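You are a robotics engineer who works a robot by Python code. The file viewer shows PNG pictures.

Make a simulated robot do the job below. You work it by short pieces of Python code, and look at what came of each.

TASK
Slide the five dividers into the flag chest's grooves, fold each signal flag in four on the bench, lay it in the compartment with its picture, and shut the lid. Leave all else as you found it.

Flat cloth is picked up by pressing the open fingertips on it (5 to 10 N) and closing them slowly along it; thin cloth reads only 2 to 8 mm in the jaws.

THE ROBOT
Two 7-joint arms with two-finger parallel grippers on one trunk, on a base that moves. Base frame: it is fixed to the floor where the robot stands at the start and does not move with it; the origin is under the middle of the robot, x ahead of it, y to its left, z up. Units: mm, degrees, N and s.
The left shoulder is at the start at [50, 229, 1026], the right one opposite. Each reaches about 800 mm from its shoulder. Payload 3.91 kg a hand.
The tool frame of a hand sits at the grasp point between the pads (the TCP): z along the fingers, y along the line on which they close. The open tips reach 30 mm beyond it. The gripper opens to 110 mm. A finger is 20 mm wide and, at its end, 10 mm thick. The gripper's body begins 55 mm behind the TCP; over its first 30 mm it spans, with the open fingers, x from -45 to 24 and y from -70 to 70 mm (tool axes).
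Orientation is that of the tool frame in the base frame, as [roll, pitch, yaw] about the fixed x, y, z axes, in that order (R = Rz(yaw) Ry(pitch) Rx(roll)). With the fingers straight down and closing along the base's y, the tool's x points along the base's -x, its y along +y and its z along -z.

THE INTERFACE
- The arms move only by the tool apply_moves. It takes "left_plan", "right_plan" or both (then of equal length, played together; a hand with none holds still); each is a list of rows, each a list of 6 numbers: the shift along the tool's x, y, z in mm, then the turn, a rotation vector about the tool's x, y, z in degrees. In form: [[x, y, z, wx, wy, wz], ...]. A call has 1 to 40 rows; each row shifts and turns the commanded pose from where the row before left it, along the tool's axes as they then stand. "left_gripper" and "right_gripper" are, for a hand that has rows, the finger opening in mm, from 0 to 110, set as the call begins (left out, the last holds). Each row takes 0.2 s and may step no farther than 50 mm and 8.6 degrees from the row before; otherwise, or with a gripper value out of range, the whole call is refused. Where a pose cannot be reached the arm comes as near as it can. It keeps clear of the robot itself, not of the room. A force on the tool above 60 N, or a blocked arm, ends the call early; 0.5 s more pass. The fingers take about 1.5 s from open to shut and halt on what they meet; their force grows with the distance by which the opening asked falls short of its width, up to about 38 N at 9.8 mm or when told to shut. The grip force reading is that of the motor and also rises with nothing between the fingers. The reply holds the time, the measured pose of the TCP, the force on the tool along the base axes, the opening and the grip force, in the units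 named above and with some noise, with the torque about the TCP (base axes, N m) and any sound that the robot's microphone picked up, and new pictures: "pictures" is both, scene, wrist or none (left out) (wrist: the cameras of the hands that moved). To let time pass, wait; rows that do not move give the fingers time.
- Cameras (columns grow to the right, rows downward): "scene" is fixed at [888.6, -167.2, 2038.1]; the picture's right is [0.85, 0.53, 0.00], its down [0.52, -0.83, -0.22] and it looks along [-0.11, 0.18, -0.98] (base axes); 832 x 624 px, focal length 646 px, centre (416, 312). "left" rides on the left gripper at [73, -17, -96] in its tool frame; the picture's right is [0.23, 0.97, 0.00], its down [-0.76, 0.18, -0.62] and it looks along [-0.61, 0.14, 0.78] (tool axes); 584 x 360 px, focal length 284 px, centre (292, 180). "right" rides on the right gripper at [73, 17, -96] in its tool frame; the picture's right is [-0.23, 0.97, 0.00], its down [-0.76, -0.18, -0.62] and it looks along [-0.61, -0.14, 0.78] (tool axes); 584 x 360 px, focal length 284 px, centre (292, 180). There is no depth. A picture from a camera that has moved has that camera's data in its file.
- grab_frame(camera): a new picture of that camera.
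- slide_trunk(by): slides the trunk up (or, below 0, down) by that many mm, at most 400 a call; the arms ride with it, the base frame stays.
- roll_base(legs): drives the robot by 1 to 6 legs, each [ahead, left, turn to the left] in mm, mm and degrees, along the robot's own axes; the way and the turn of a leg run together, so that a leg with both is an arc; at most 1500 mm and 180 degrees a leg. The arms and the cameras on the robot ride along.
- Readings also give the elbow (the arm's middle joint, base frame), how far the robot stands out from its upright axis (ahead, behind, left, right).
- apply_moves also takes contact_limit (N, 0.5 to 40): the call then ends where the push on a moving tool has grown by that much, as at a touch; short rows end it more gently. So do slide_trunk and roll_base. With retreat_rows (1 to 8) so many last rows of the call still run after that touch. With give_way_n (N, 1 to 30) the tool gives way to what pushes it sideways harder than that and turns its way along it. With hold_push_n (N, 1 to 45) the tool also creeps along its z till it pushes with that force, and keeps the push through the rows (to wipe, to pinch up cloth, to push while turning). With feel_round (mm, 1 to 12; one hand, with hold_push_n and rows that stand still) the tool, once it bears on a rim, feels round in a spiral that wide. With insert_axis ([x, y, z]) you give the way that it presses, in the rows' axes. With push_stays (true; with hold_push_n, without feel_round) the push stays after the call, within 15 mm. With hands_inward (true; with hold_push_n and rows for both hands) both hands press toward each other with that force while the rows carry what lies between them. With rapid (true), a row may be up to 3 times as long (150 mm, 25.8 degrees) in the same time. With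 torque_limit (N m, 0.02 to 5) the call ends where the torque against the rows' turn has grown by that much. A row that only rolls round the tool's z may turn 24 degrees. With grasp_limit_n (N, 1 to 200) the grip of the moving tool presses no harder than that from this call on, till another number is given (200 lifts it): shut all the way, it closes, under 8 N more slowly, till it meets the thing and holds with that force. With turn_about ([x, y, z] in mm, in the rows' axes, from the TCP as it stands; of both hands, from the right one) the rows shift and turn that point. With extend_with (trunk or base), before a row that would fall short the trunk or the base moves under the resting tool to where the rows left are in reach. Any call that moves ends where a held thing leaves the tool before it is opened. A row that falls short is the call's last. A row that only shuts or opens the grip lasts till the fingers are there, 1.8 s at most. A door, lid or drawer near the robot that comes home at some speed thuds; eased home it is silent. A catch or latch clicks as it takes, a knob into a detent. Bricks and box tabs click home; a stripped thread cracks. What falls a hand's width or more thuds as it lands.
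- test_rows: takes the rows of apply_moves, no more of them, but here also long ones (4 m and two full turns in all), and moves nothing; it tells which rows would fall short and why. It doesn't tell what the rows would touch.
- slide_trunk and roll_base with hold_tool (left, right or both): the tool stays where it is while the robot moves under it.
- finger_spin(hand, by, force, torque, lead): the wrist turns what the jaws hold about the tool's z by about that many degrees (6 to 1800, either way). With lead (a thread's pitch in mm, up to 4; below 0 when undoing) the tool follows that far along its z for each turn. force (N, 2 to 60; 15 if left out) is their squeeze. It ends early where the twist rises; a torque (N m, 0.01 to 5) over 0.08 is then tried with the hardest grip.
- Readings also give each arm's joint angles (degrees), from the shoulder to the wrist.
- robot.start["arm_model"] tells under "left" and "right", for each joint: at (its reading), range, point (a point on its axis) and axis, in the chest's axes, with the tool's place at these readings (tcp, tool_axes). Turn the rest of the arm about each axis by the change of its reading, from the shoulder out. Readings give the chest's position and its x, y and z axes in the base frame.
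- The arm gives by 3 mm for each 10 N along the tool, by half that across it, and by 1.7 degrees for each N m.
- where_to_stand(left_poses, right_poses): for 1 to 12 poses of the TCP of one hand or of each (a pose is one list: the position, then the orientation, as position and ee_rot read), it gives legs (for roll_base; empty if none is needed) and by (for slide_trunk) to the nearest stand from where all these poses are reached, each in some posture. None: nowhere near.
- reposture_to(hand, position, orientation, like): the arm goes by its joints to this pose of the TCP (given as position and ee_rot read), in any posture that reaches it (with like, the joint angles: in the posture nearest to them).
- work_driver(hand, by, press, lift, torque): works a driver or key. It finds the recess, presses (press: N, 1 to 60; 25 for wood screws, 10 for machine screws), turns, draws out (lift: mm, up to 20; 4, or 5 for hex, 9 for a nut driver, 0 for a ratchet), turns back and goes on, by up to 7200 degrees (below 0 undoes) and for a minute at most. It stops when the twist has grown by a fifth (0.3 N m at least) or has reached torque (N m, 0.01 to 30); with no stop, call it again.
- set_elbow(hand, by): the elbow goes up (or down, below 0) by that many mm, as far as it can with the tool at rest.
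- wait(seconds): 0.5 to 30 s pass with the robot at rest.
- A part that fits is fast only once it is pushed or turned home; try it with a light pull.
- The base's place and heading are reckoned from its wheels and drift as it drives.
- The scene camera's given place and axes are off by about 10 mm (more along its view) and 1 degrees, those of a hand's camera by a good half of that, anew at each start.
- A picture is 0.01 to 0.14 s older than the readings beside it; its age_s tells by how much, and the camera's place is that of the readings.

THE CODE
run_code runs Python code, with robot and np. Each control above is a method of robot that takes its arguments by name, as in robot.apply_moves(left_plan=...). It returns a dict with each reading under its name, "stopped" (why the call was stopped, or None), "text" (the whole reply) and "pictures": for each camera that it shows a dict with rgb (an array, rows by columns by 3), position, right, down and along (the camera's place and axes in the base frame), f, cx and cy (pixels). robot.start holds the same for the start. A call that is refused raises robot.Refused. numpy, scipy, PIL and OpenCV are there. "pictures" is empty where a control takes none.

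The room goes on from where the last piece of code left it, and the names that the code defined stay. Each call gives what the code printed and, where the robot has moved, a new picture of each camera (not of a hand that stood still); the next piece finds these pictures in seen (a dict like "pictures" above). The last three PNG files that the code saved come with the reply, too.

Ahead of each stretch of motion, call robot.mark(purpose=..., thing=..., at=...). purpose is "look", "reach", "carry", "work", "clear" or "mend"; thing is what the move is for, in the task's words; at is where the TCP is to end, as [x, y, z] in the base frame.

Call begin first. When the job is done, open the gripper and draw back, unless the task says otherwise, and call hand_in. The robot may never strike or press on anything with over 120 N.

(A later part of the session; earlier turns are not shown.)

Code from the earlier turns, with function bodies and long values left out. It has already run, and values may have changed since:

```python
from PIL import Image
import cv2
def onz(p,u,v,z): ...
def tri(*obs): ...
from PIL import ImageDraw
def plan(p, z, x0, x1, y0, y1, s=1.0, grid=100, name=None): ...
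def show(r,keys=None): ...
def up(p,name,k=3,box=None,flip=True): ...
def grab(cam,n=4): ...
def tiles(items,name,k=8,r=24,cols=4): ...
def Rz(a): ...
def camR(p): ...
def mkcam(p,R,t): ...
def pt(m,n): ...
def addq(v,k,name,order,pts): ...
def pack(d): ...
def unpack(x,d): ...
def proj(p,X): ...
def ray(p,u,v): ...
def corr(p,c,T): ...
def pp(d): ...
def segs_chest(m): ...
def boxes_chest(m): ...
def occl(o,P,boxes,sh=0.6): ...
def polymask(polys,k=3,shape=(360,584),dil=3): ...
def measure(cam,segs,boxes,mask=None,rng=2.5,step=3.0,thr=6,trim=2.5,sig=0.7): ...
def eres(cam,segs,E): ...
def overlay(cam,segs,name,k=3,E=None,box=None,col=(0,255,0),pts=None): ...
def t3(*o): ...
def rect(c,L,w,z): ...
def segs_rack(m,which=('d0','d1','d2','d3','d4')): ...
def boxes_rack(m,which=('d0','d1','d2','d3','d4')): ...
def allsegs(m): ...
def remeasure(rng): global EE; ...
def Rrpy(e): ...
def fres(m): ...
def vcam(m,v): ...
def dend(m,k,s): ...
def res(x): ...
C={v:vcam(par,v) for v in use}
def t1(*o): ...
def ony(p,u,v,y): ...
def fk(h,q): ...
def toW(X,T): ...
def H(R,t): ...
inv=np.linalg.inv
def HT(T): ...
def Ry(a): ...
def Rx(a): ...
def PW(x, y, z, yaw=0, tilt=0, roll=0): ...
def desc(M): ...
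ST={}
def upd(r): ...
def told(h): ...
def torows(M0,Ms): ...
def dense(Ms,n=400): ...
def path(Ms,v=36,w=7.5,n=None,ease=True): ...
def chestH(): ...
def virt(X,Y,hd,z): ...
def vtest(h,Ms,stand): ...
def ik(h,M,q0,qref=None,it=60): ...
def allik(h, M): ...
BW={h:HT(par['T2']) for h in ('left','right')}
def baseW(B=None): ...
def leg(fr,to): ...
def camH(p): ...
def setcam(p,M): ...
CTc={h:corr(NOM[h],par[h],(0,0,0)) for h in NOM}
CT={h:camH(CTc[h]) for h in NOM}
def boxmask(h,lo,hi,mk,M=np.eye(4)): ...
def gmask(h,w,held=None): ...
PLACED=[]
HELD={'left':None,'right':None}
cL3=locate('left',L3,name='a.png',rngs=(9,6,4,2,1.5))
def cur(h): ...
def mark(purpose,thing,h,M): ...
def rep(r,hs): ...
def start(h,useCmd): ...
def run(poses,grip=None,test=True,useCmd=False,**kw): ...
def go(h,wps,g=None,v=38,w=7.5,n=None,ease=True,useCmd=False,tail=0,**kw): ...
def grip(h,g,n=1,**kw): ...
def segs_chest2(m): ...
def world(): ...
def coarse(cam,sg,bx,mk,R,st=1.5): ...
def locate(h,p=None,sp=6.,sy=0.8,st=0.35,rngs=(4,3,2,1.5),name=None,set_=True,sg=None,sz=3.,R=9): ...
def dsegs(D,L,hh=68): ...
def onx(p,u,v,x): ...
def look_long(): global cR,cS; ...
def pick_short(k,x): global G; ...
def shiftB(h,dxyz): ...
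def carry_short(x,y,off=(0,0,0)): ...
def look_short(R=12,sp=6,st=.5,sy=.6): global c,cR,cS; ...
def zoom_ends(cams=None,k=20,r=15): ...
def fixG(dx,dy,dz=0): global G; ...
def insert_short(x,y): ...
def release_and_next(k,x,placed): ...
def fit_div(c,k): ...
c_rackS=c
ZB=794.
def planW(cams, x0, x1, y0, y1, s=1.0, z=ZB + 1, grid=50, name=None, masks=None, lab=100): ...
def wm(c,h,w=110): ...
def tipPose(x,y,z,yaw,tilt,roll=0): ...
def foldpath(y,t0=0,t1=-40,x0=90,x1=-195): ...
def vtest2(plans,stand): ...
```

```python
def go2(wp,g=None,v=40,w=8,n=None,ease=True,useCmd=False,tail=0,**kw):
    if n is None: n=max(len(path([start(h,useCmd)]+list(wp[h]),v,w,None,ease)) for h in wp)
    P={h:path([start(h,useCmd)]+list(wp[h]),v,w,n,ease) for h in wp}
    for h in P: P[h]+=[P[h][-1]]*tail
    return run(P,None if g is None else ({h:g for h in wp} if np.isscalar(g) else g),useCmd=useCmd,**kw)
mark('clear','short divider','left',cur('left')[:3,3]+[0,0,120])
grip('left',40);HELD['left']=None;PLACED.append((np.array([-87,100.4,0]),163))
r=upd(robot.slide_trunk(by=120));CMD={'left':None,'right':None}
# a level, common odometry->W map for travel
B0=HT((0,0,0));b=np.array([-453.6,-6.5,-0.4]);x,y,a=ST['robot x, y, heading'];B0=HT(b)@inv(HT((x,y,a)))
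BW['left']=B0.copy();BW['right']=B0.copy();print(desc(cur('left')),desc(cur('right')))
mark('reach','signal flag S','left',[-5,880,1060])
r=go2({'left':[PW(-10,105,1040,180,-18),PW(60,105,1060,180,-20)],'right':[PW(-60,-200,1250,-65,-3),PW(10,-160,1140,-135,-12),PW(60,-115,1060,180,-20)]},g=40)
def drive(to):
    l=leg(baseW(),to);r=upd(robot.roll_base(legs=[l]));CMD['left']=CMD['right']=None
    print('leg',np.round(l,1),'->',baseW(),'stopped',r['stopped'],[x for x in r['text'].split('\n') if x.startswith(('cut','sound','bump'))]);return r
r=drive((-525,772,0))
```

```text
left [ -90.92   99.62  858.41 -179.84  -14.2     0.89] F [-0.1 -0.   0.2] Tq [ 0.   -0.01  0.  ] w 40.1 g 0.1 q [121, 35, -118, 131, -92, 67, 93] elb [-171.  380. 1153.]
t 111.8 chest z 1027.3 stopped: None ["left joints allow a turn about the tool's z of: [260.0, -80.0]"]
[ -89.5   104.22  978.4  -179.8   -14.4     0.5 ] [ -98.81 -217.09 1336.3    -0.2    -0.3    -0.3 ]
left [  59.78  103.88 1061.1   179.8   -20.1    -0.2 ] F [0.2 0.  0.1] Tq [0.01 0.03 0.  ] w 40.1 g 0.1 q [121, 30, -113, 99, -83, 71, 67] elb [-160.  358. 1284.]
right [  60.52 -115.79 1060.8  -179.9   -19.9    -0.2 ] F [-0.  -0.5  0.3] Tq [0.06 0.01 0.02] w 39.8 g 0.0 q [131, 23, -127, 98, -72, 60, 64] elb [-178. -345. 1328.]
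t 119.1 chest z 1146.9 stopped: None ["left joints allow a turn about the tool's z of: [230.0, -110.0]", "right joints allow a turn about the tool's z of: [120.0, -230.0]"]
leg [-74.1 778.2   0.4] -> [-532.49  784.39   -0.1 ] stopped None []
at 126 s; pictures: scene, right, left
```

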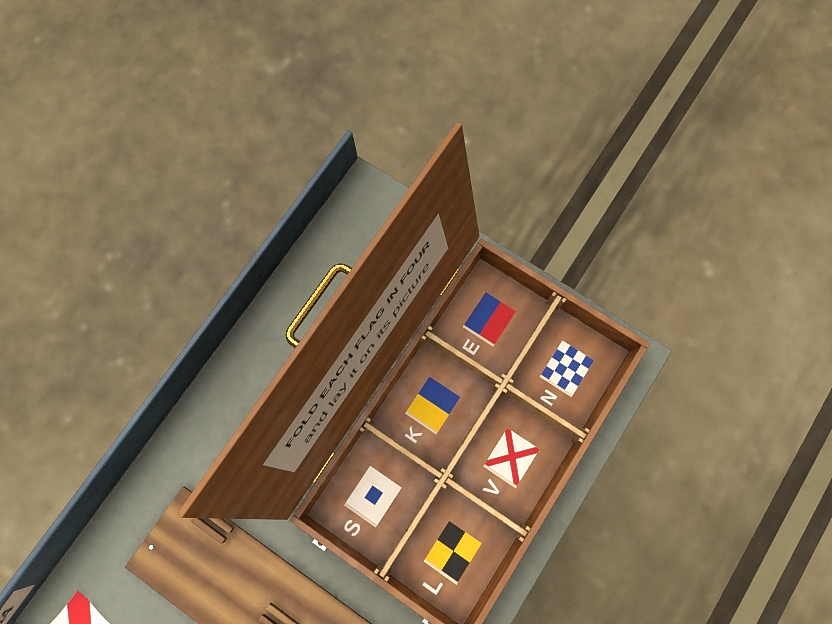

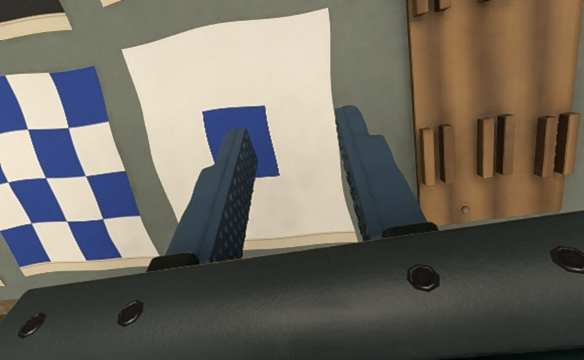

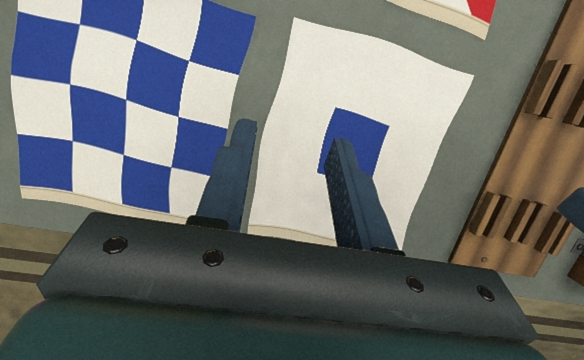

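```python
def hcam(h,p=None,n=3):
    if p is None: p=grab(h,n)
    c=dict(CTc[h]);c['rgb']=p['rgb'];c=setcam(c,cur(h)@CT[h]);c['mask']=gmask(h,ST[h+'_gripper_width']);return c
def side(ims,name):
    o=Image.new('RGB',(sum(i.width for i in ims),max(i.height for i in ims)));x=0
    for i in ims: o.paste(i,(x,0));x+=i.width
    o.save(name)
cl,cr=hcam('left'),hcam('right')
side([planW([c],-260,180,500,1000,1.7) for c in (cl,cr)],'a.png')
print('bolt',onz(c_rackS,763/2.5,475/2.5,801),onz(cl,484,259.5,801),onz(cr,465,209.5,801))
print('S corners tri',tri((cl,294,17.5),(cr,121.5,49.5)),tri((cl,474.5,74.5),(cr,329,8)))
```

```text
bolt [-172.73  501.81  801.  ] [-180.14  502.48  801.  ] [-181.5   496.45  801.  ]
S corners tri (array([103.04, 898.24, 787.98]), [1.2, 1.2]) (array([ 94.23, 634.48, 781.86]), [0.6, 0.6])
at 126 s; pictures: a.png
```

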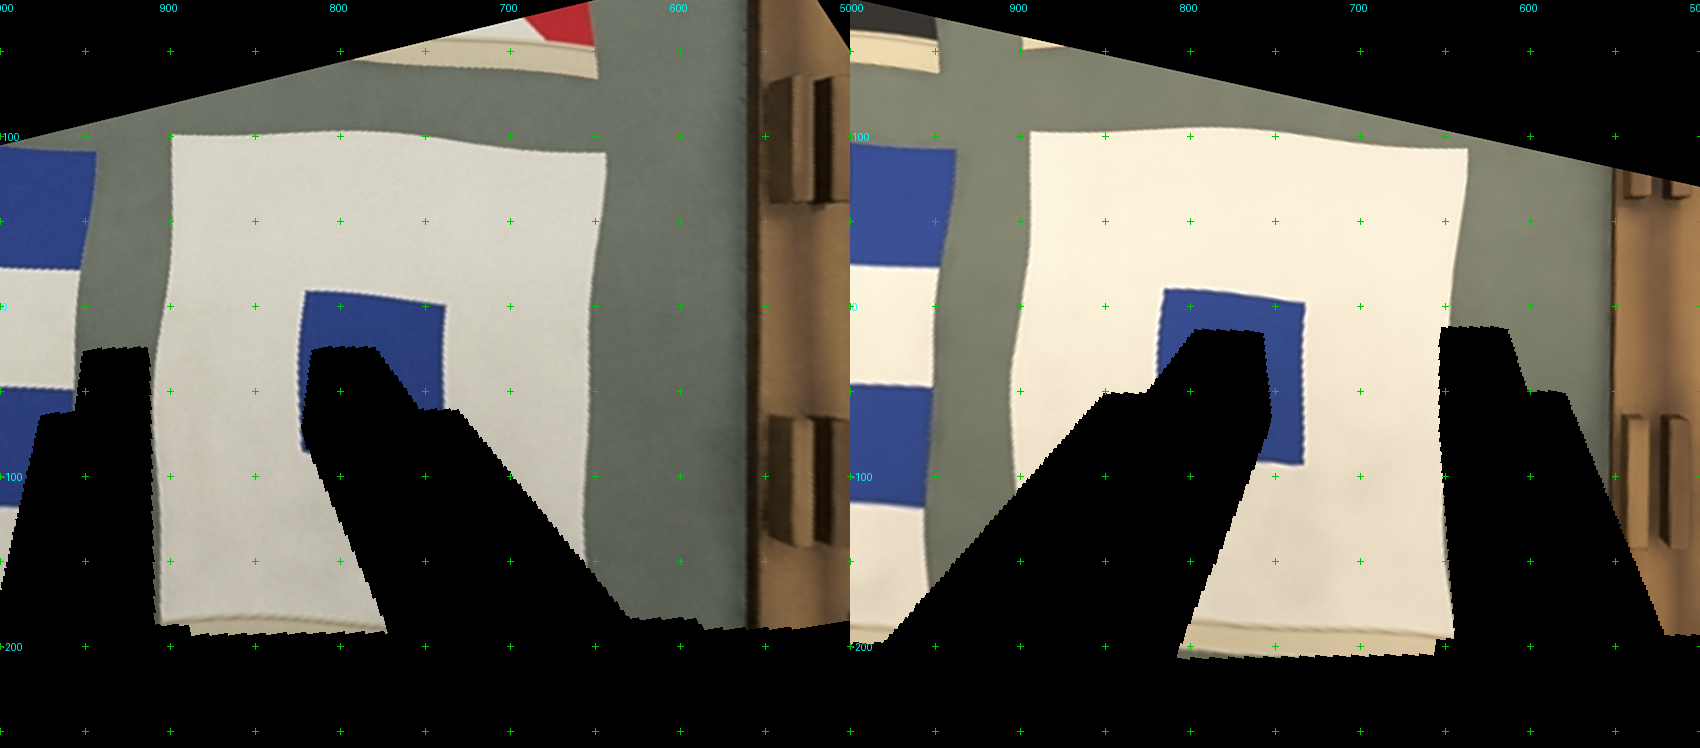

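```python
shiftB('left',[4.5,-2.2,0]);shiftB('right',[2.5,3.5,0])
FL=dict(fl=np.array([106,897.]),fr=np.array([95,641.]),nl=np.array([-196,900.]),nr=np.array([-205,641.]))
for tl in (0,-3):
    P={'left':tipPose(FL['fl'][0]-12,FL['fl'][1]-32,ZB-3,180,tl),'right':tipPose(FL['fr'][0]-12,FL['fr'][1]+32,ZB-3,180,tl)}
    print(tl,robot.test_rows(**{h+'_plan':torows(cur(h),[P[h]]) for h in P})['text'])
P={'left':tipPose(FL['fl'][0]-12,FL['fl'][1]-32,ZB+22,180,-2),'right':tipPose(FL['fr'][0]-12,FL['fr'][1]+32,ZB+22,180,-2)}
mark('reach','signal flag S','left',P['left'])
r=go2({h:[H(np.eye(3),[-12,0,60])@P[h],P[h]] for h in P},v=36)
cl,cr=hcam('left'),hcam('right')
def tipsW(h):
    M=cur(h);w=ST[h+'_gripper_width']/2
    return [[(M@[x,s*y,30,1])[:3] for x,y in [(-10,w),(10,w),(10,w+10),(-10,w+10),(-10,w)]] for s in (-1,1)]
def planT(c,hs,x0,x1,y0,y1,s,z=ZB+1,**kw):
    im=planW([c] if isinstance(c,dict) else c,x0,x1,y0,y1,s,z=z,**kw);d=ImageDraw.Draw(im)
    for h in hs:
        for q in tipsW(h): d.line([((y1-p[1])*s,(x1-p[0])*s) for p in q],fill=(255,0,255))
    return im
side([planT(cl,['left'],0,160,780,980,4,lab=50),planT(cr,['right'],0,160,560,760,4,lab=50)],'a.png')
```

```text
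0 every row is in reach
-3 every row is in reach
left [ 92.64 865.82 845.4  180.    -2.    -0.1 ] F [-0.1 -0.   0. ] Tq [ 0.   -0.01  0.  ] w 40.1 g 0.1 q [86, 2, -113, 36, -74, 72, 32] elb [-169. 1003. 1116.]
right [  81.41  673.62  846.4  -179.8    -2.1    -0.1 ] F [-0.3  0.2  0. ] Tq [-0.01 -0.03  0.  ] w 39.8 g 0.1 q [92, 7, -125, 46, -64, 65, 33] elb [-170.  536. 1145.]
t 128.6 chest z 1147.2 stopped: None ["left joints allow a turn about the tool's z of: [200.0, -140.0]", "right joints allow a turn about the tool's z of: [140.0, -200.0]"]
at 129 s; pictures: scene, right, left, a.png
```

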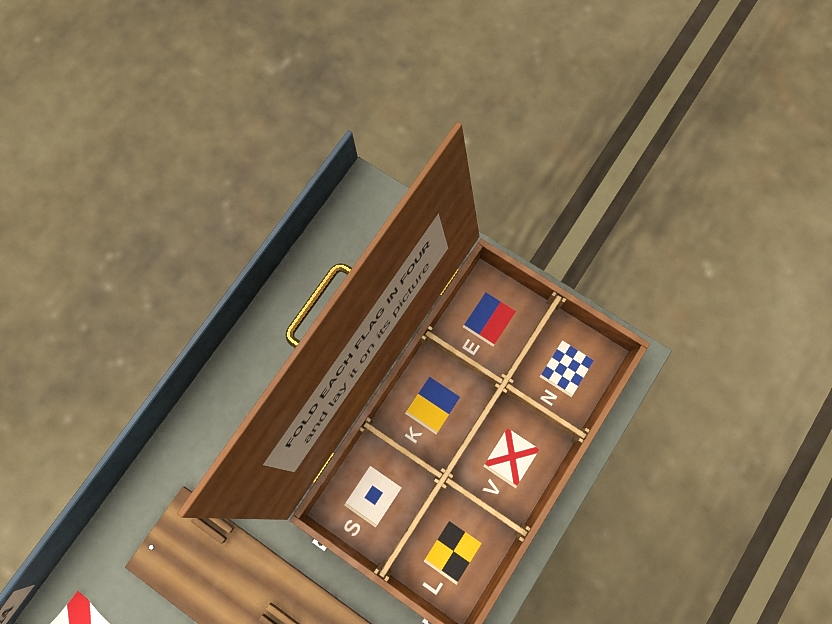

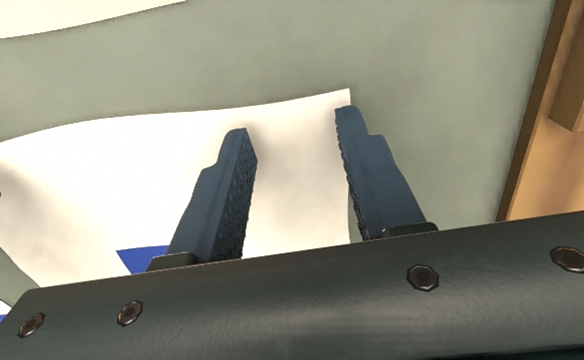

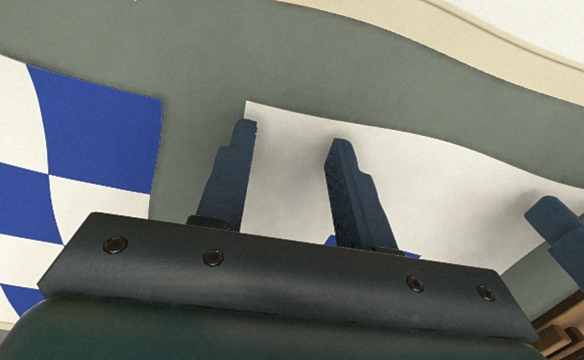

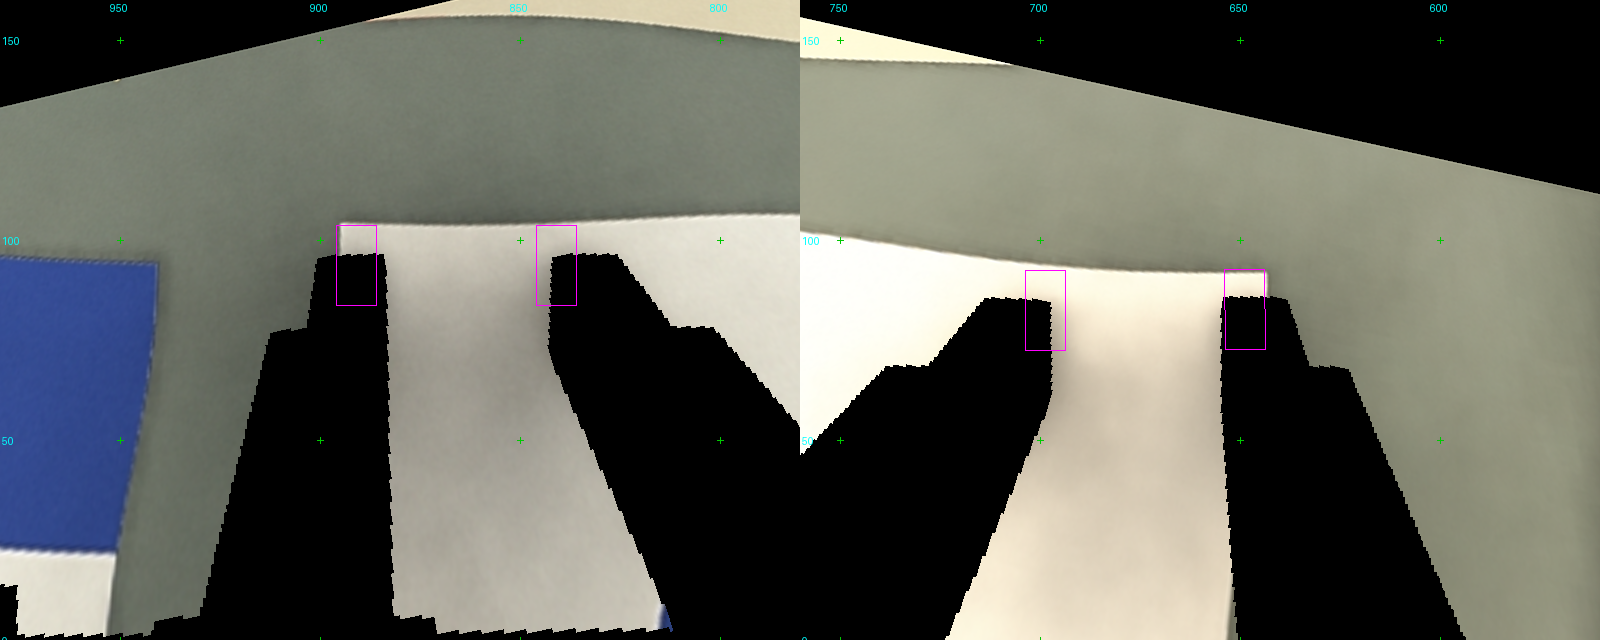

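```python
P={'left':tipPose(93,862.5,ZB+8,180,-1),'right':tipPose(81.5,676.5,ZB+8,180,-1)}
mark('work','signal flag S','left',P['left'])
r=run({h:path([cur(h),P[h]],n=2,ease=False)+[P[h]]*6 for h in P},hold_push_n=7)
print(r['text'])
```

```text
left [ 93.35 862.88 833.5  180.    -1.4   -0.2 ] F [0.2 1.5 6.4] Tq [ 0.1   0.02 -0.01] w 40.5 g 0.1 q [83, -1, -113, 30, -74, 72, 30] elb [-171.  988. 1104.]
right [ 82.51 675.65 834.8  179.7   -1.2    0.2 ] F [ 0.1 -1.8  6.8] Tq [-0.07  0.05  0.02] w 39.8 g 0.0 q [89, 5, -125, 42, -64, 66, 32] elb [-169.  547. 1132.]
t 130.3 chest z 1146.9 stopped: None ["left joints allow a turn about the tool's z of: [200.0, -140.0]", "right joints allow a turn about the tool's z of: [140.0, -200.0]"]
t: 130.3
left_position: [767.8, -925.7, 833.5]
left_ee_rot: [-179.8, -1.4, 173.9]
left_wrist_force: [-0.4, -1.5, 6.4]
left_mean force: [-0.11, -1.84, 8.99]
left_wrist_torque: [-0.1, -0.01, -0.01]
left_gripper_width: 40.5
left_gripper_force: 0.1
left_joint angles: [83.4, -0.9, -112.8, 29.9, -74.2, 72.1, 29.8]
left_elbow: [1017.0, -1078.1, 1103.9]
right_position: [797.1, -734.8, 834.8]
right_ee_rot: [179.8, -1.2, 173.6]
right_wrist_force: [0.1, 1.8, 6.8]
right_mean force: [0.14, 2.1, 10.13]
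right_wrist_torque: [0.06, -0.06, 0.02]
right_gripper_width: 39.8
right_gripper_force: 0.0
right_joint angles: [89.3, 5.1, -124.7, 41.5, -63.8, 66.4, 31.7]
right_elbow: [1061.0, -633.9, 1132.0]
left joints allow a turn about the tool's z of: [200.0, -140.0]
right joints allow a turn about the tool's z of: [140.0, -200.0]
trunk travel left (down, up): [-367.0, 136.0]
robot x, y, heading: [1394.1, -911.6, 173.8]
stands out: [720.0, 300.0, 300.0, 310.0]
chest position: [1395.1, -911.2, 1146.9]
chest axes: [[-0.9944, 0.106, 0.0013], [-0.106, -0.9944, 0.0], [0.0013, -0.0002, 1.0]]
at 130 s; pictures: scene, right, left
```

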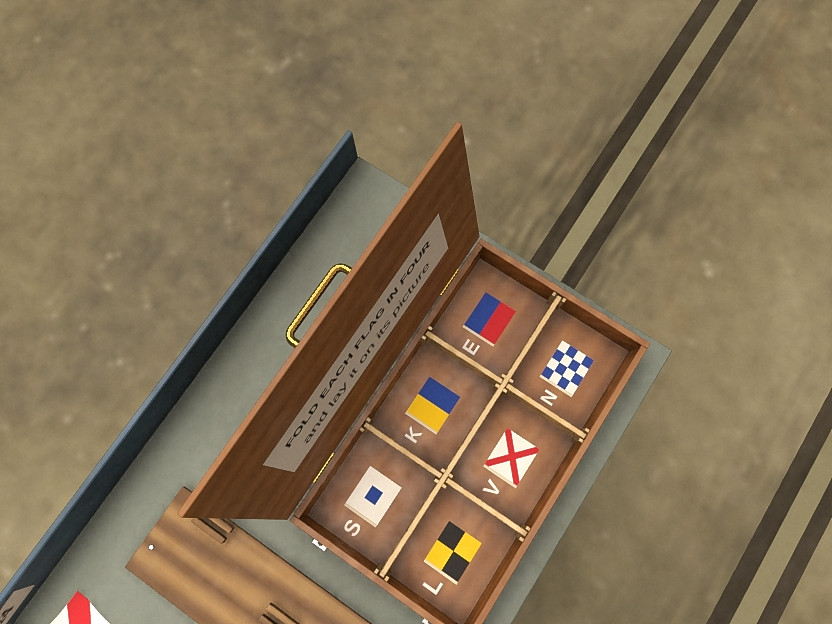

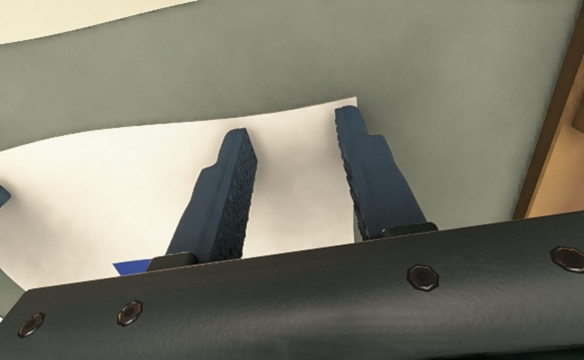

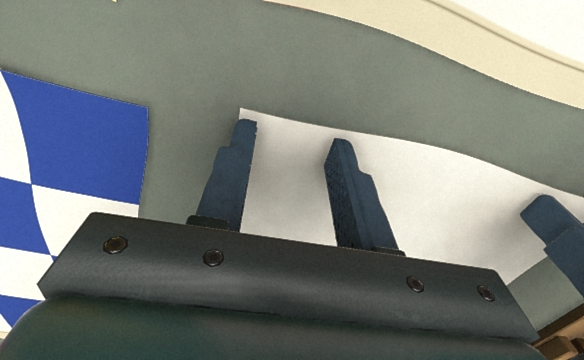

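```python
# tool +y is W -Y for yaw 180
r=upd(robot.apply_moves(left_plan=[[0,3.6,0,0,0,0]]*5+[[0]*6]*3,right_plan=[[0,-3.6,0,0,0,0]]*5+[[0]*6]*3,left_gripper=0,right_gripper=0,hold_push_n=7,grasp_limit_n=20));rep(r,['left','right'])
CMD={'left':None,'right':None}
def both(name='a.png',k=1.55):
    global cl,cr
    cl,cr=hcam('left'),hcam('right')
    side([Image.fromarray(c['rgb']).resize((int(584*k),int(360*k)),Image.BICUBIC) for c in (cl,cr)],name)
both()
```

```text
left [  92.76  844.01  833.3  -179.8    -1.4    -0.  ] F [-0.7  0.3  7.8] Tq [0.04 0.08 0.  ] w 2.7 g 22.7 q [82, -5, -112, 25, -74, 73, 29] elb [-173.  968. 1099.]
right [ 81.76 694.88 835.   180.    -1.3   -0.2 ] F [0.9 1.  5.6] Tq [ 0.   -0.01 -0.01] w 2.4 g 27.0 q [89, 3, -124, 40, -64, 67, 32] elb [-170.  560. 1129.]
t 132.2 chest z 1147.0 stopped: None ["left joints allow a turn about the tool's z of: [200.0, -140.0]", "right joints allow a turn about the tool's z of: [140.0, -200.0]"]
at 132 s; pictures: scene, right, left, a.png
```

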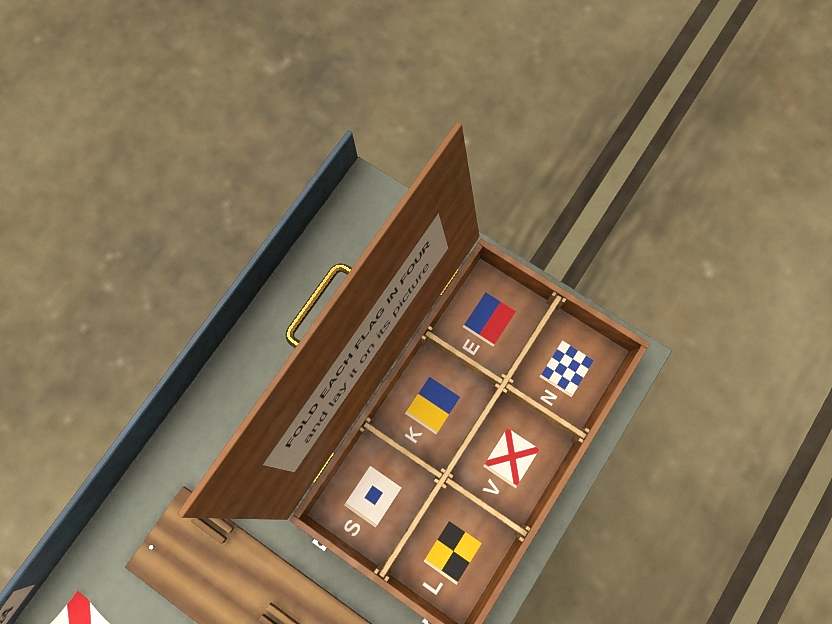

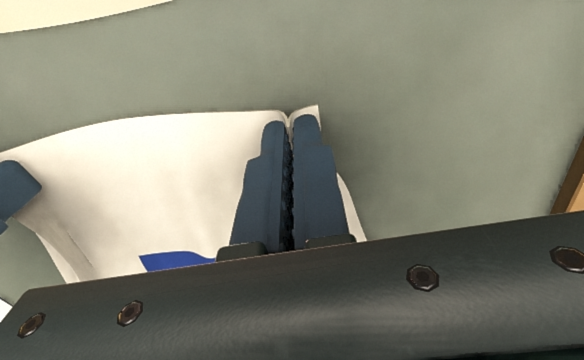

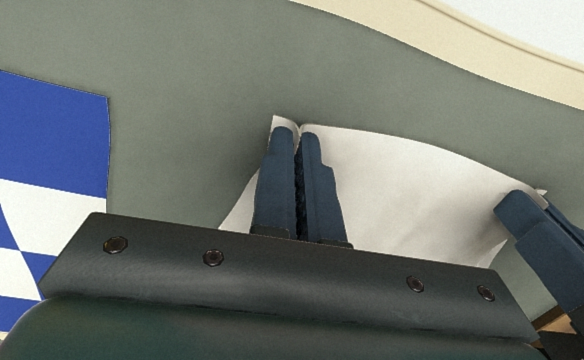

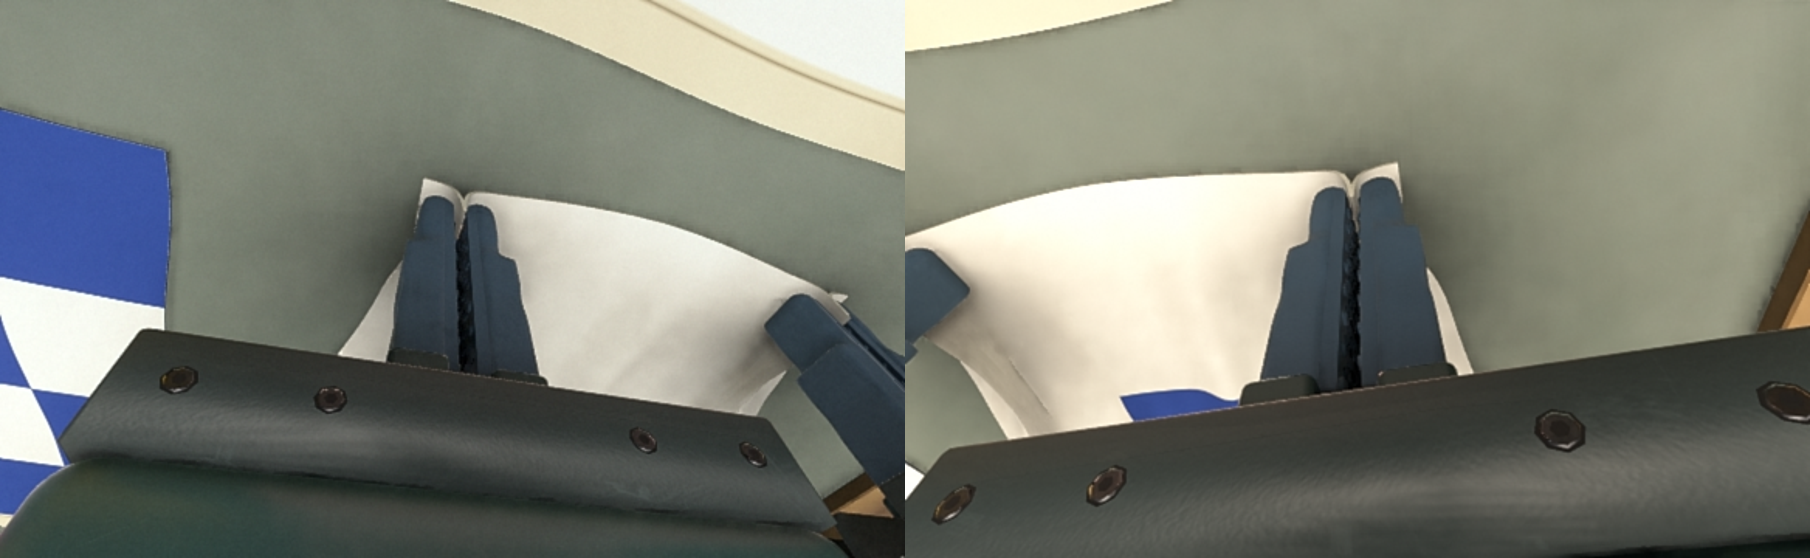

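```python
def tip(M): return M[:3,3]+30*M[:3,2]
ZC={'left':803.5,'right':804.8}
def arc(h,p1,t1,hgt=100,n=16,f1=1.0):
    M=cur(h);p0=tip(M);t0=desc(M)[4];out=[]
    for i in range(1,n+1):
        u=i/n;f=f1*(u-0.6*np.sin(2*np.pi*u)/(2*np.pi))
        s=0.55*f+0.45*(1-np.cos(np.pi*f))/2
        p=p0+(np.array(p1)-p0)*s;p[2]+=hgt*np.sin(np.pi*f)
        out.append(tipPose(*p,180,t0+(t1-t0)*f))
    return out
for t1 in (-55,-50,-45,-40):
    P={'left':arc('left',[-183,847,ZC['left']+24],t1,90),'right':arc('right',[-192,696,ZC['right']+24],t1,90)}
    t=robot.test_rows(**{h+'_plan':torows(cur(h),P[h]) for h in P})['text'];print(t1,t)
    if 'every row' in t: break
mark('work','signal flag S','left',P['left'][-1])
r=run(P);both()
```

```text
-55 every row is in reach
left [-208.08  848.06  843.4  -179.6   -54.5     0.7 ] F [0.4 0.2 0.2] Tq [-0.    0.04 -0.01] w 2.4 g 22.1 q [90, 0, -140, 134, -158, 104, 152] elb [-169.  996. 1130.]
right [-216.81  696.56  844.2  -179.4   -54.6     0.7 ] F [ 0.2 -1.1  0.5] Tq [0.07 0.07 0.11] w 2.7 g 19.3 q [88, 4, -143, 137, -162, 106, 151] elb [-171.  551. 1123.]
t 135.7 chest z 1148.0 stopped: None ["left joints allow a turn about the tool's z of: [340.0, -30.0]", "right joints allow a turn about the tool's z of: [20.0, -330.0]"]
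at 136 s; pictures: scene, right, left, a.png
```

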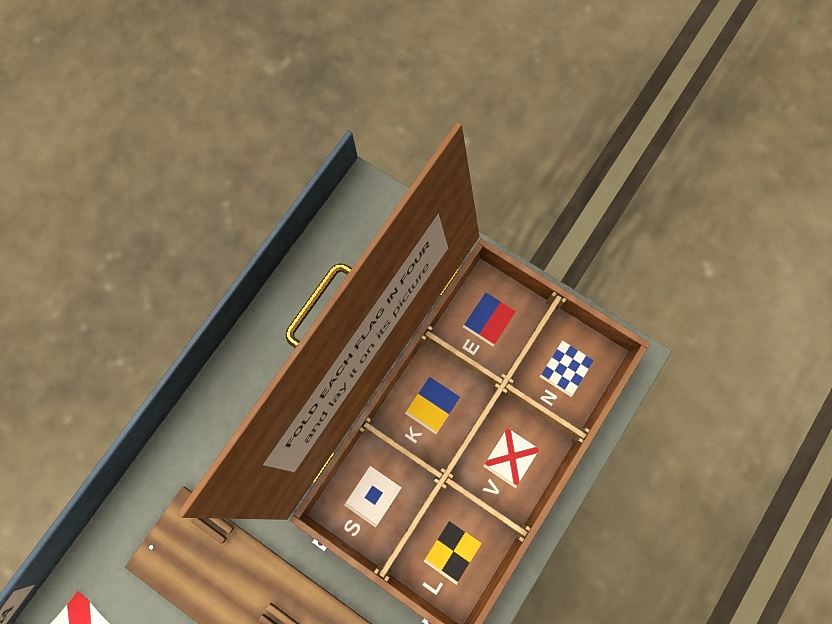

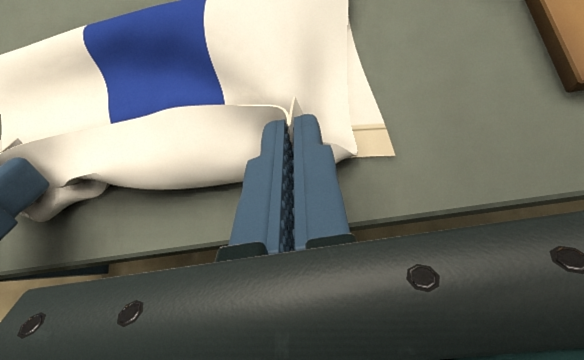

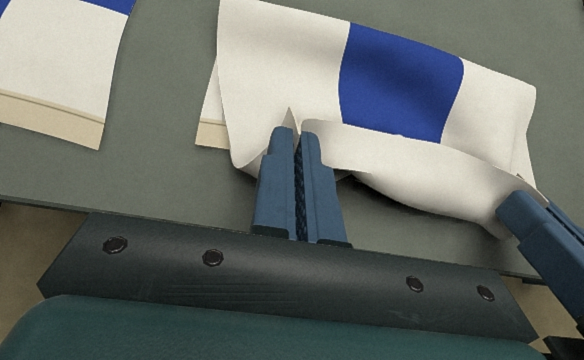

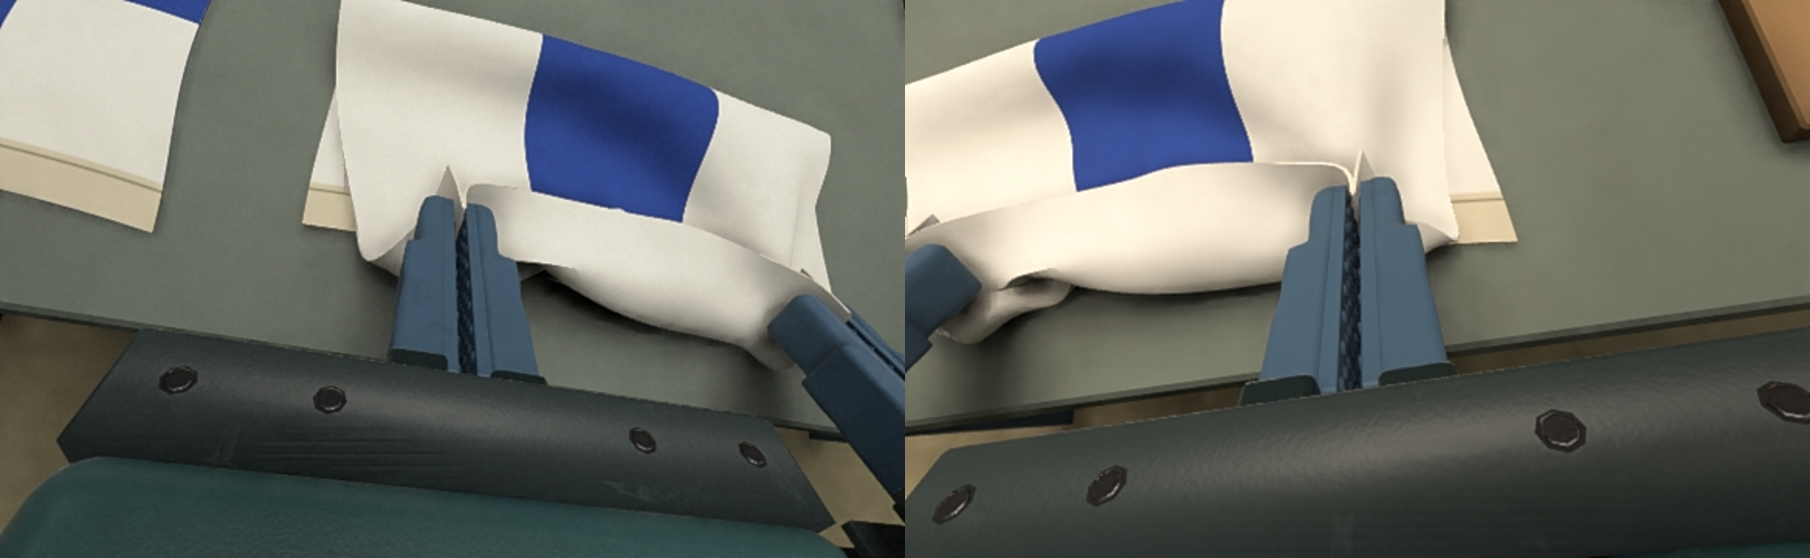

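```python
ZB=800.
side([planT(c,['left','right'],-280,20,600,950,2.5,z=z,lab=50) for c,z in ((cl,803),(cr,804))],'a.png')
print('blue crease',tri((cl,351,22.5),(cr,83.5,26)))
print('left fingertip',tip(cur('left')),'right',tip(cur('right')))
```

```text
blue crease (array([-88.6 , 819.87, 824.77]), [1.1, 1.1])
left fingertip [-183.65  847.87  825.98] right [-192.36  696.45  826.82]
at 136 s; pictures: a.png
```

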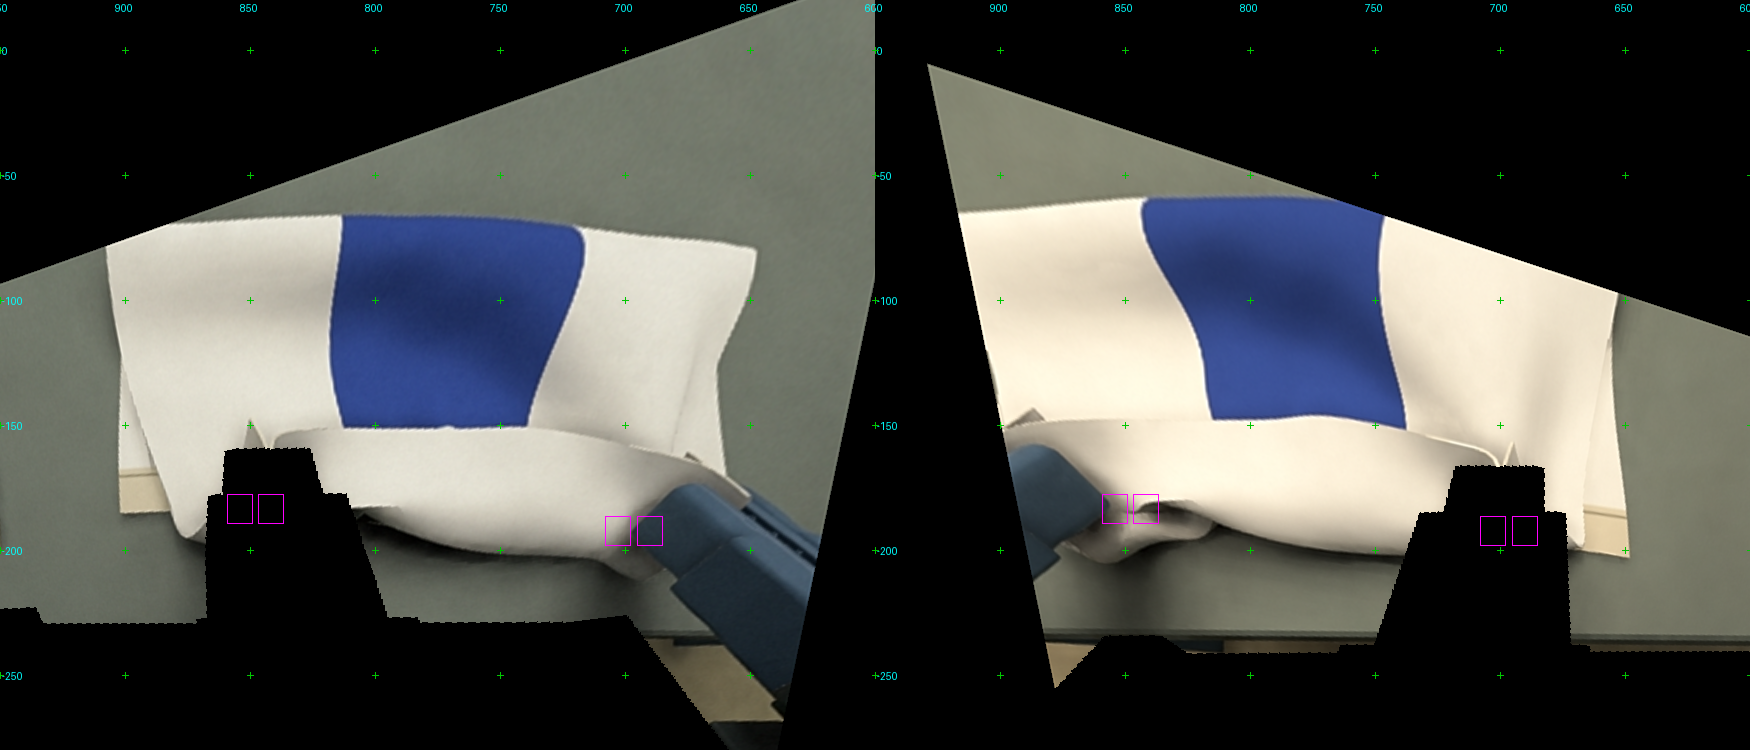

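```python
def sim(traj,T,Lb=18.,L=303.,N=41,rel=None,Tend=None,mu=0.5,stiff=3.,snaps=(),x0=None,inset=13.):
    # traj(t)->(K,3): pinch x (from near edge), z, tilt(deg, + = leaning back); strip starts flat on [0,L]
    ds=L/(N-1);K=len(traj(0));X=np.zeros((K,N,2));X[:,:,0]=np.arange(N)*ds
    if x0 is not None: X[:]=x0
    V=np.zeros_like(X);g=9810.;dt=2.5e-4;ks=7e6;B=g*Lb**3
    s=L-np.arange(N)*ds;held=np.nonzero(s<=inset+10.5)[0];off=inset-s[held]
    kb=B/ds**2*np.ones(N-2);out={};Tend=Tend or T;snaps=list(snaps)
    kb1=kb*(1+(stiff-1)*np.exp(-np.clip(s[1:-1]-23,0,None)/20))
    for it in range(int(Tend/dt)):
        t=it*dt;hold=rel is None or t<rel
        e=X[:,1:]-X[:,:-1];l=np.linalg.norm(e,axis=2);u=e/l[...,None];nr=np.stack([-u[...,1],u[...,0]],-1)
        dv=((V[:,1:]-V[:,:-1])*u).sum(2);f=(ks*(l-ds)+300*dv)[...,None]*u
        th=np.arctan2(u[:,:-1,0]*u[:,1:,1]-u[:,:-1,1]*u[:,1:,0],(u[:,:-1]*u[:,1:]).sum(2))
        M=np.zeros((K,N));M[:,1:-1]=(kb1 if hold else kb)*th
        f+=((M[:,:-1]-M[:,1:])/l)[...,None]*nr
        A=np.zeros_like(X);A[:,:-1]+=f;A[:,1:]-=f;A[...,1]-=g;A-=14*V
        V+=A*dt;pen=X[...,1]+V[...,1]*dt;jn=np.clip(-pen/dt,0,None);V[...,1]+=jn;V[...,0]-=np.clip(V[...,0],-mu*jn,mu*jn)
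        Xn=X+V*dt
        if hold:
            if it%4==0:
                p=traj(min(t,T));a=np.radians(p[:,2]);Hh=np.stack([p[:,0:1]+off*np.cos(a)[:,None],np.clip(p[:,1:2]+off*np.sin(a)[:,None],0,None)],-1)
            Xn[:,held]=X[:,held]+(Hh-X[:,held])*.25;V[:,held]=(Xn[:,held]-X[:,held])/dt
        X=Xn
        if snaps and t>=snaps[0]: out[snaps.pop(0)]=X.copy()
    out['end']=X;return out
def arcf(u,x0,x1,z1,t1,hgt,k=0.45):
    f=u-0.6*np.sin(2*np.pi*u)/(2*np.pi);s=(1-k)*f+k*(1-np.cos(np.pi*f))/2
    return [x0+(x1-x0)*s,z1*s+hgt*np.sin(np.pi*f),t1*f]
def drawsim(Xs,name,s=3):
    im=Image.new('RGB',(int(400*s),int(170*s)),'white');d=ImageDraw.Draw(im);cols=['red','blue','green','black','orange','purple','brown','gray']
    for x in range(-50,350,50): d.line([((x+60)*s,0),((x+60)*s,170*s)],fill=(220,220,220));d.text(((x+60)*s,0),str(x),fill='black')
    for i,X in enumerate(Xs): d.line([((p[0]+60)*s,(160-p[1])*s) for p in X],fill=cols[i%8],width=2)
    im.save(name)
import time;t0=time.time();Xs=[]
for Lb in (15,18):
    o=sim(lambda t:np.array([arcf(t/2.,290,5,23,55,90)]),2.,Lb=Lb,rel=2.4,Tend=3.2,snaps=[2.39]);a=o[2.39][0];b=o['end'][0];Xs+=[a,b]
    print(Lb,'crease',a[:,0].max(),'h',a[a[:,0]>70][:,1].max(),'bottom end',a[0,0],'released: top end',b[-1],'crease',b[:,0].max(),b[:,1].max())
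drawsim(Xs,'a.png');print(time.time()-t0)
```

```text
15 crease 127.51349459308882 h 13.222988195732636 bottom end -3.036986914686846 released: top end [-34.96  -0.  ] crease 127.5510553690198 13.21403884561531
18 crease 123.37200930184163 h 15.511748761776936 bottom end -4.2069901925364785 released: top end [-38.91   0.  ] crease 123.37261314616856 15.511170883719752
1.3777894973754883
at 136 s; pictures: a.png
```

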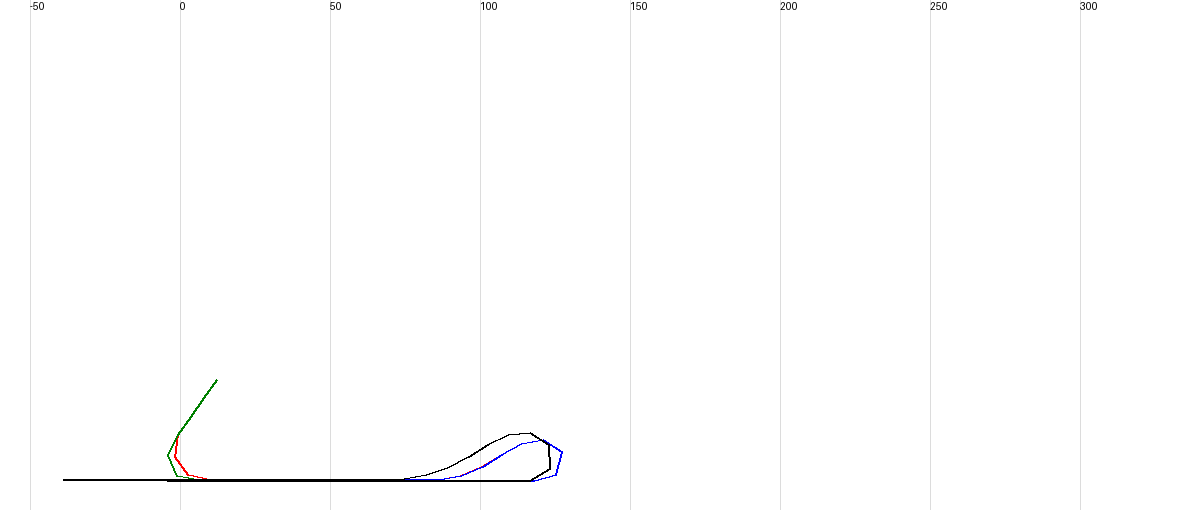

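```python
Xs=[]
for Lb in (22,26):
    o=sim(lambda t:np.array([arcf(t/2.,290,5,23,55,90)]),2.,Lb=Lb,rel=2.4,Tend=3.2,snaps=[2.39],mu=.7,stiff=2);a=o[2.39][0];b=o['end'][0];Xs+=[a,b]
    print(Lb,'crease',a[:,0].max(),'h',a[a[:,0]>70][:,1].max(),'bottom end',a[0,0],'released: top end',b[-1],'crease',b[:,0].max(),b[:,1].max())
drawsim(Xs,'a.png')
cand=[(x1,z1,55,hg) for hg in (90,115) for z1 in (23,40) for x1 in (30,45,60)]
o=sim(lambda t:np.array([arcf(t/2.,290,x1,z1,t1,hg-z1/2+11) for x1,z1,t1,hg in cand]),2.,Lb=24,rel=2.4,Tend=3.4,snaps=[2.39],mu=.7,stiff=2)
for cnd,a,b in zip(cand,o[2.39],o['end']): print(cnd,'held crease',round(a[:,0].max()-a[0,0]),'slide',round(b[0,0]),'top-bottom',round(b[-1,0]-b[0,0]),'crease',round(b[:,0].max()-b[0,0]))
drawsim(list(o[2.39][:6]),'b.png')
```

```text
22 crease 122.34439476923272 h 19.530490953451693 bottom end -3.9326935778046446 released: top end [-38.89  -0.  ] crease 122.33811404852439 19.532672543712852
26 crease 119.18747766723168 h 23.13914264791634 bottom end -5.683493666467635 released: top end [-41.44  -0.  ] crease 119.17479259652956 23.15770374536191
(30, 23, 55, 90) held crease 137 slide -4 top-bottom -14 crease 137
(45, 23, 55, 90) held crease 143 slide -4 top-bottom 0 crease 143
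(60, 23, 55, 90) held crease 150 slide -3 top-bottom 13 crease 149
(30, 40, 55, 90) held crease 132 slide -5 top-bottom -24 crease 132
(45, 40, 55, 90) held crease 138 slide -4 top-bottom -11 crease 138
(60, 40, 55, 90) held crease 145 slide -4 top-bottom 3 crease 145
(30, 23, 55, 115) held crease 133 slide -2 top-bottom -21 crease 133
(45, 23, 55, 115) held crease 140 slide -2 top-bottom -7 crease 140
(60, 23, 55, 115) held crease 148 slide -2 top-bottom 7 crease 147
(30, 40, 55, 115) held crease 129 slide -2 top-bottom -29 crease 129
(45, 40, 55, 115) held crease 136 slide -2 top-bottom -15 crease 136
(60, 40, 55, 115) held crease 143 slide -2 top-bottom 0 crease 143
at 136 s; pictures: a.png, b.png
```

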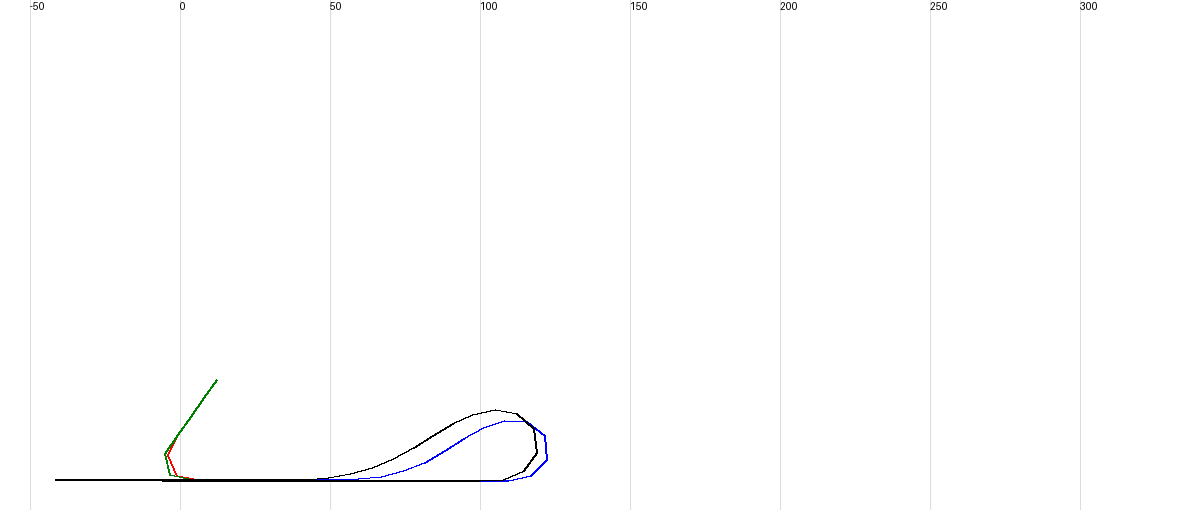

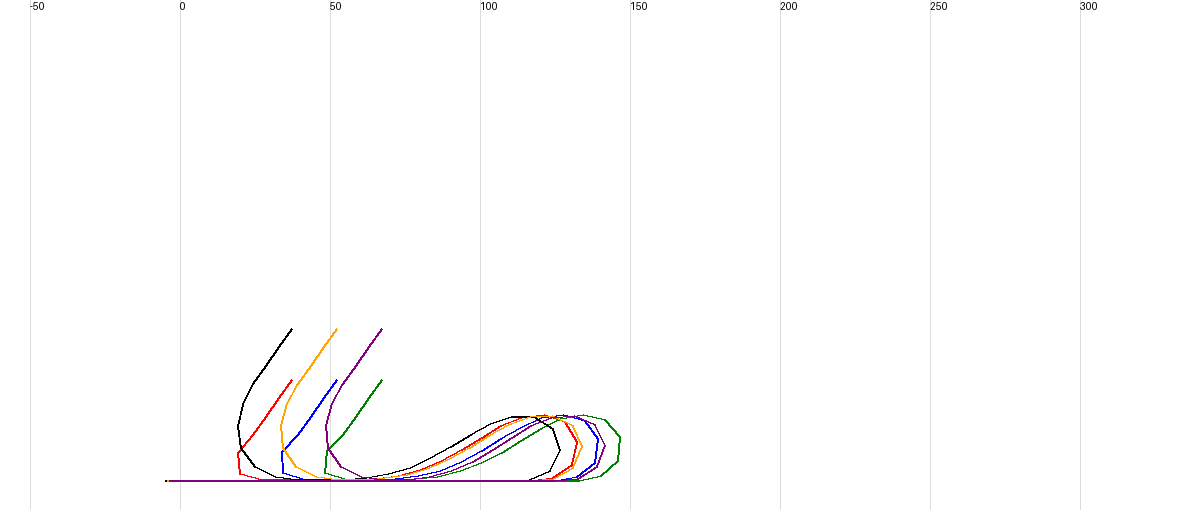

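```python
o=sim(lambda t:np.array([arcf(t/2.,290,5,23,55,90)]),2.,Lb=25,Tend=2.4,mu=.7,stiff=2);X0=o['end'][0]
cand=[(xm,zm,x1) for xm,zm in ((70,70),(90,80),(100,100),(120,105)) for x1 in (60,)]
def mendtr(t):
    out=[]
    for xm,zm,x1 in cand:
        if t<1.2: f=t/1.2;out.append([5+(xm-5)*f**1.5,23+(zm-23)*np.sin(f*np.pi/2),55])
        else: f=(t-1.2)/1.;out.append([xm+(x1-xm)*f,zm+(23-zm)*f,55])
    return np.array(out)
o=sim(mendtr,2.2,Lb=25,rel=2.5,Tend=3.4,snaps=[1.2,2.49],mu=.7,stiff=2,x0=X0)
for cnd,a,b in zip(cand,o[2.49],o['end']): print(cnd,'held crease',round(a[:,0].max()-a[0,0]),'slide',round(b[0,0]),'top-bottom',round(b[-1,0]-b[0,0]),'crease',round(b[:,0].max()-b[0,0]))
drawsim(list(o[1.2])+list(o[2.49]),'b.png')
```

```text
(70, 70, 60) held crease 125 slide -5 top-bottom -37 crease 125
(90, 80, 60) held crease 148 slide -5 top-bottom 11 crease 148
(100, 100, 60) held crease 150 slide -5 top-bottom 14 crease 150
(120, 105, 60) held crease 154 slide -5 top-bottom 21 crease 154
at 136 s; pictures: b.png
```

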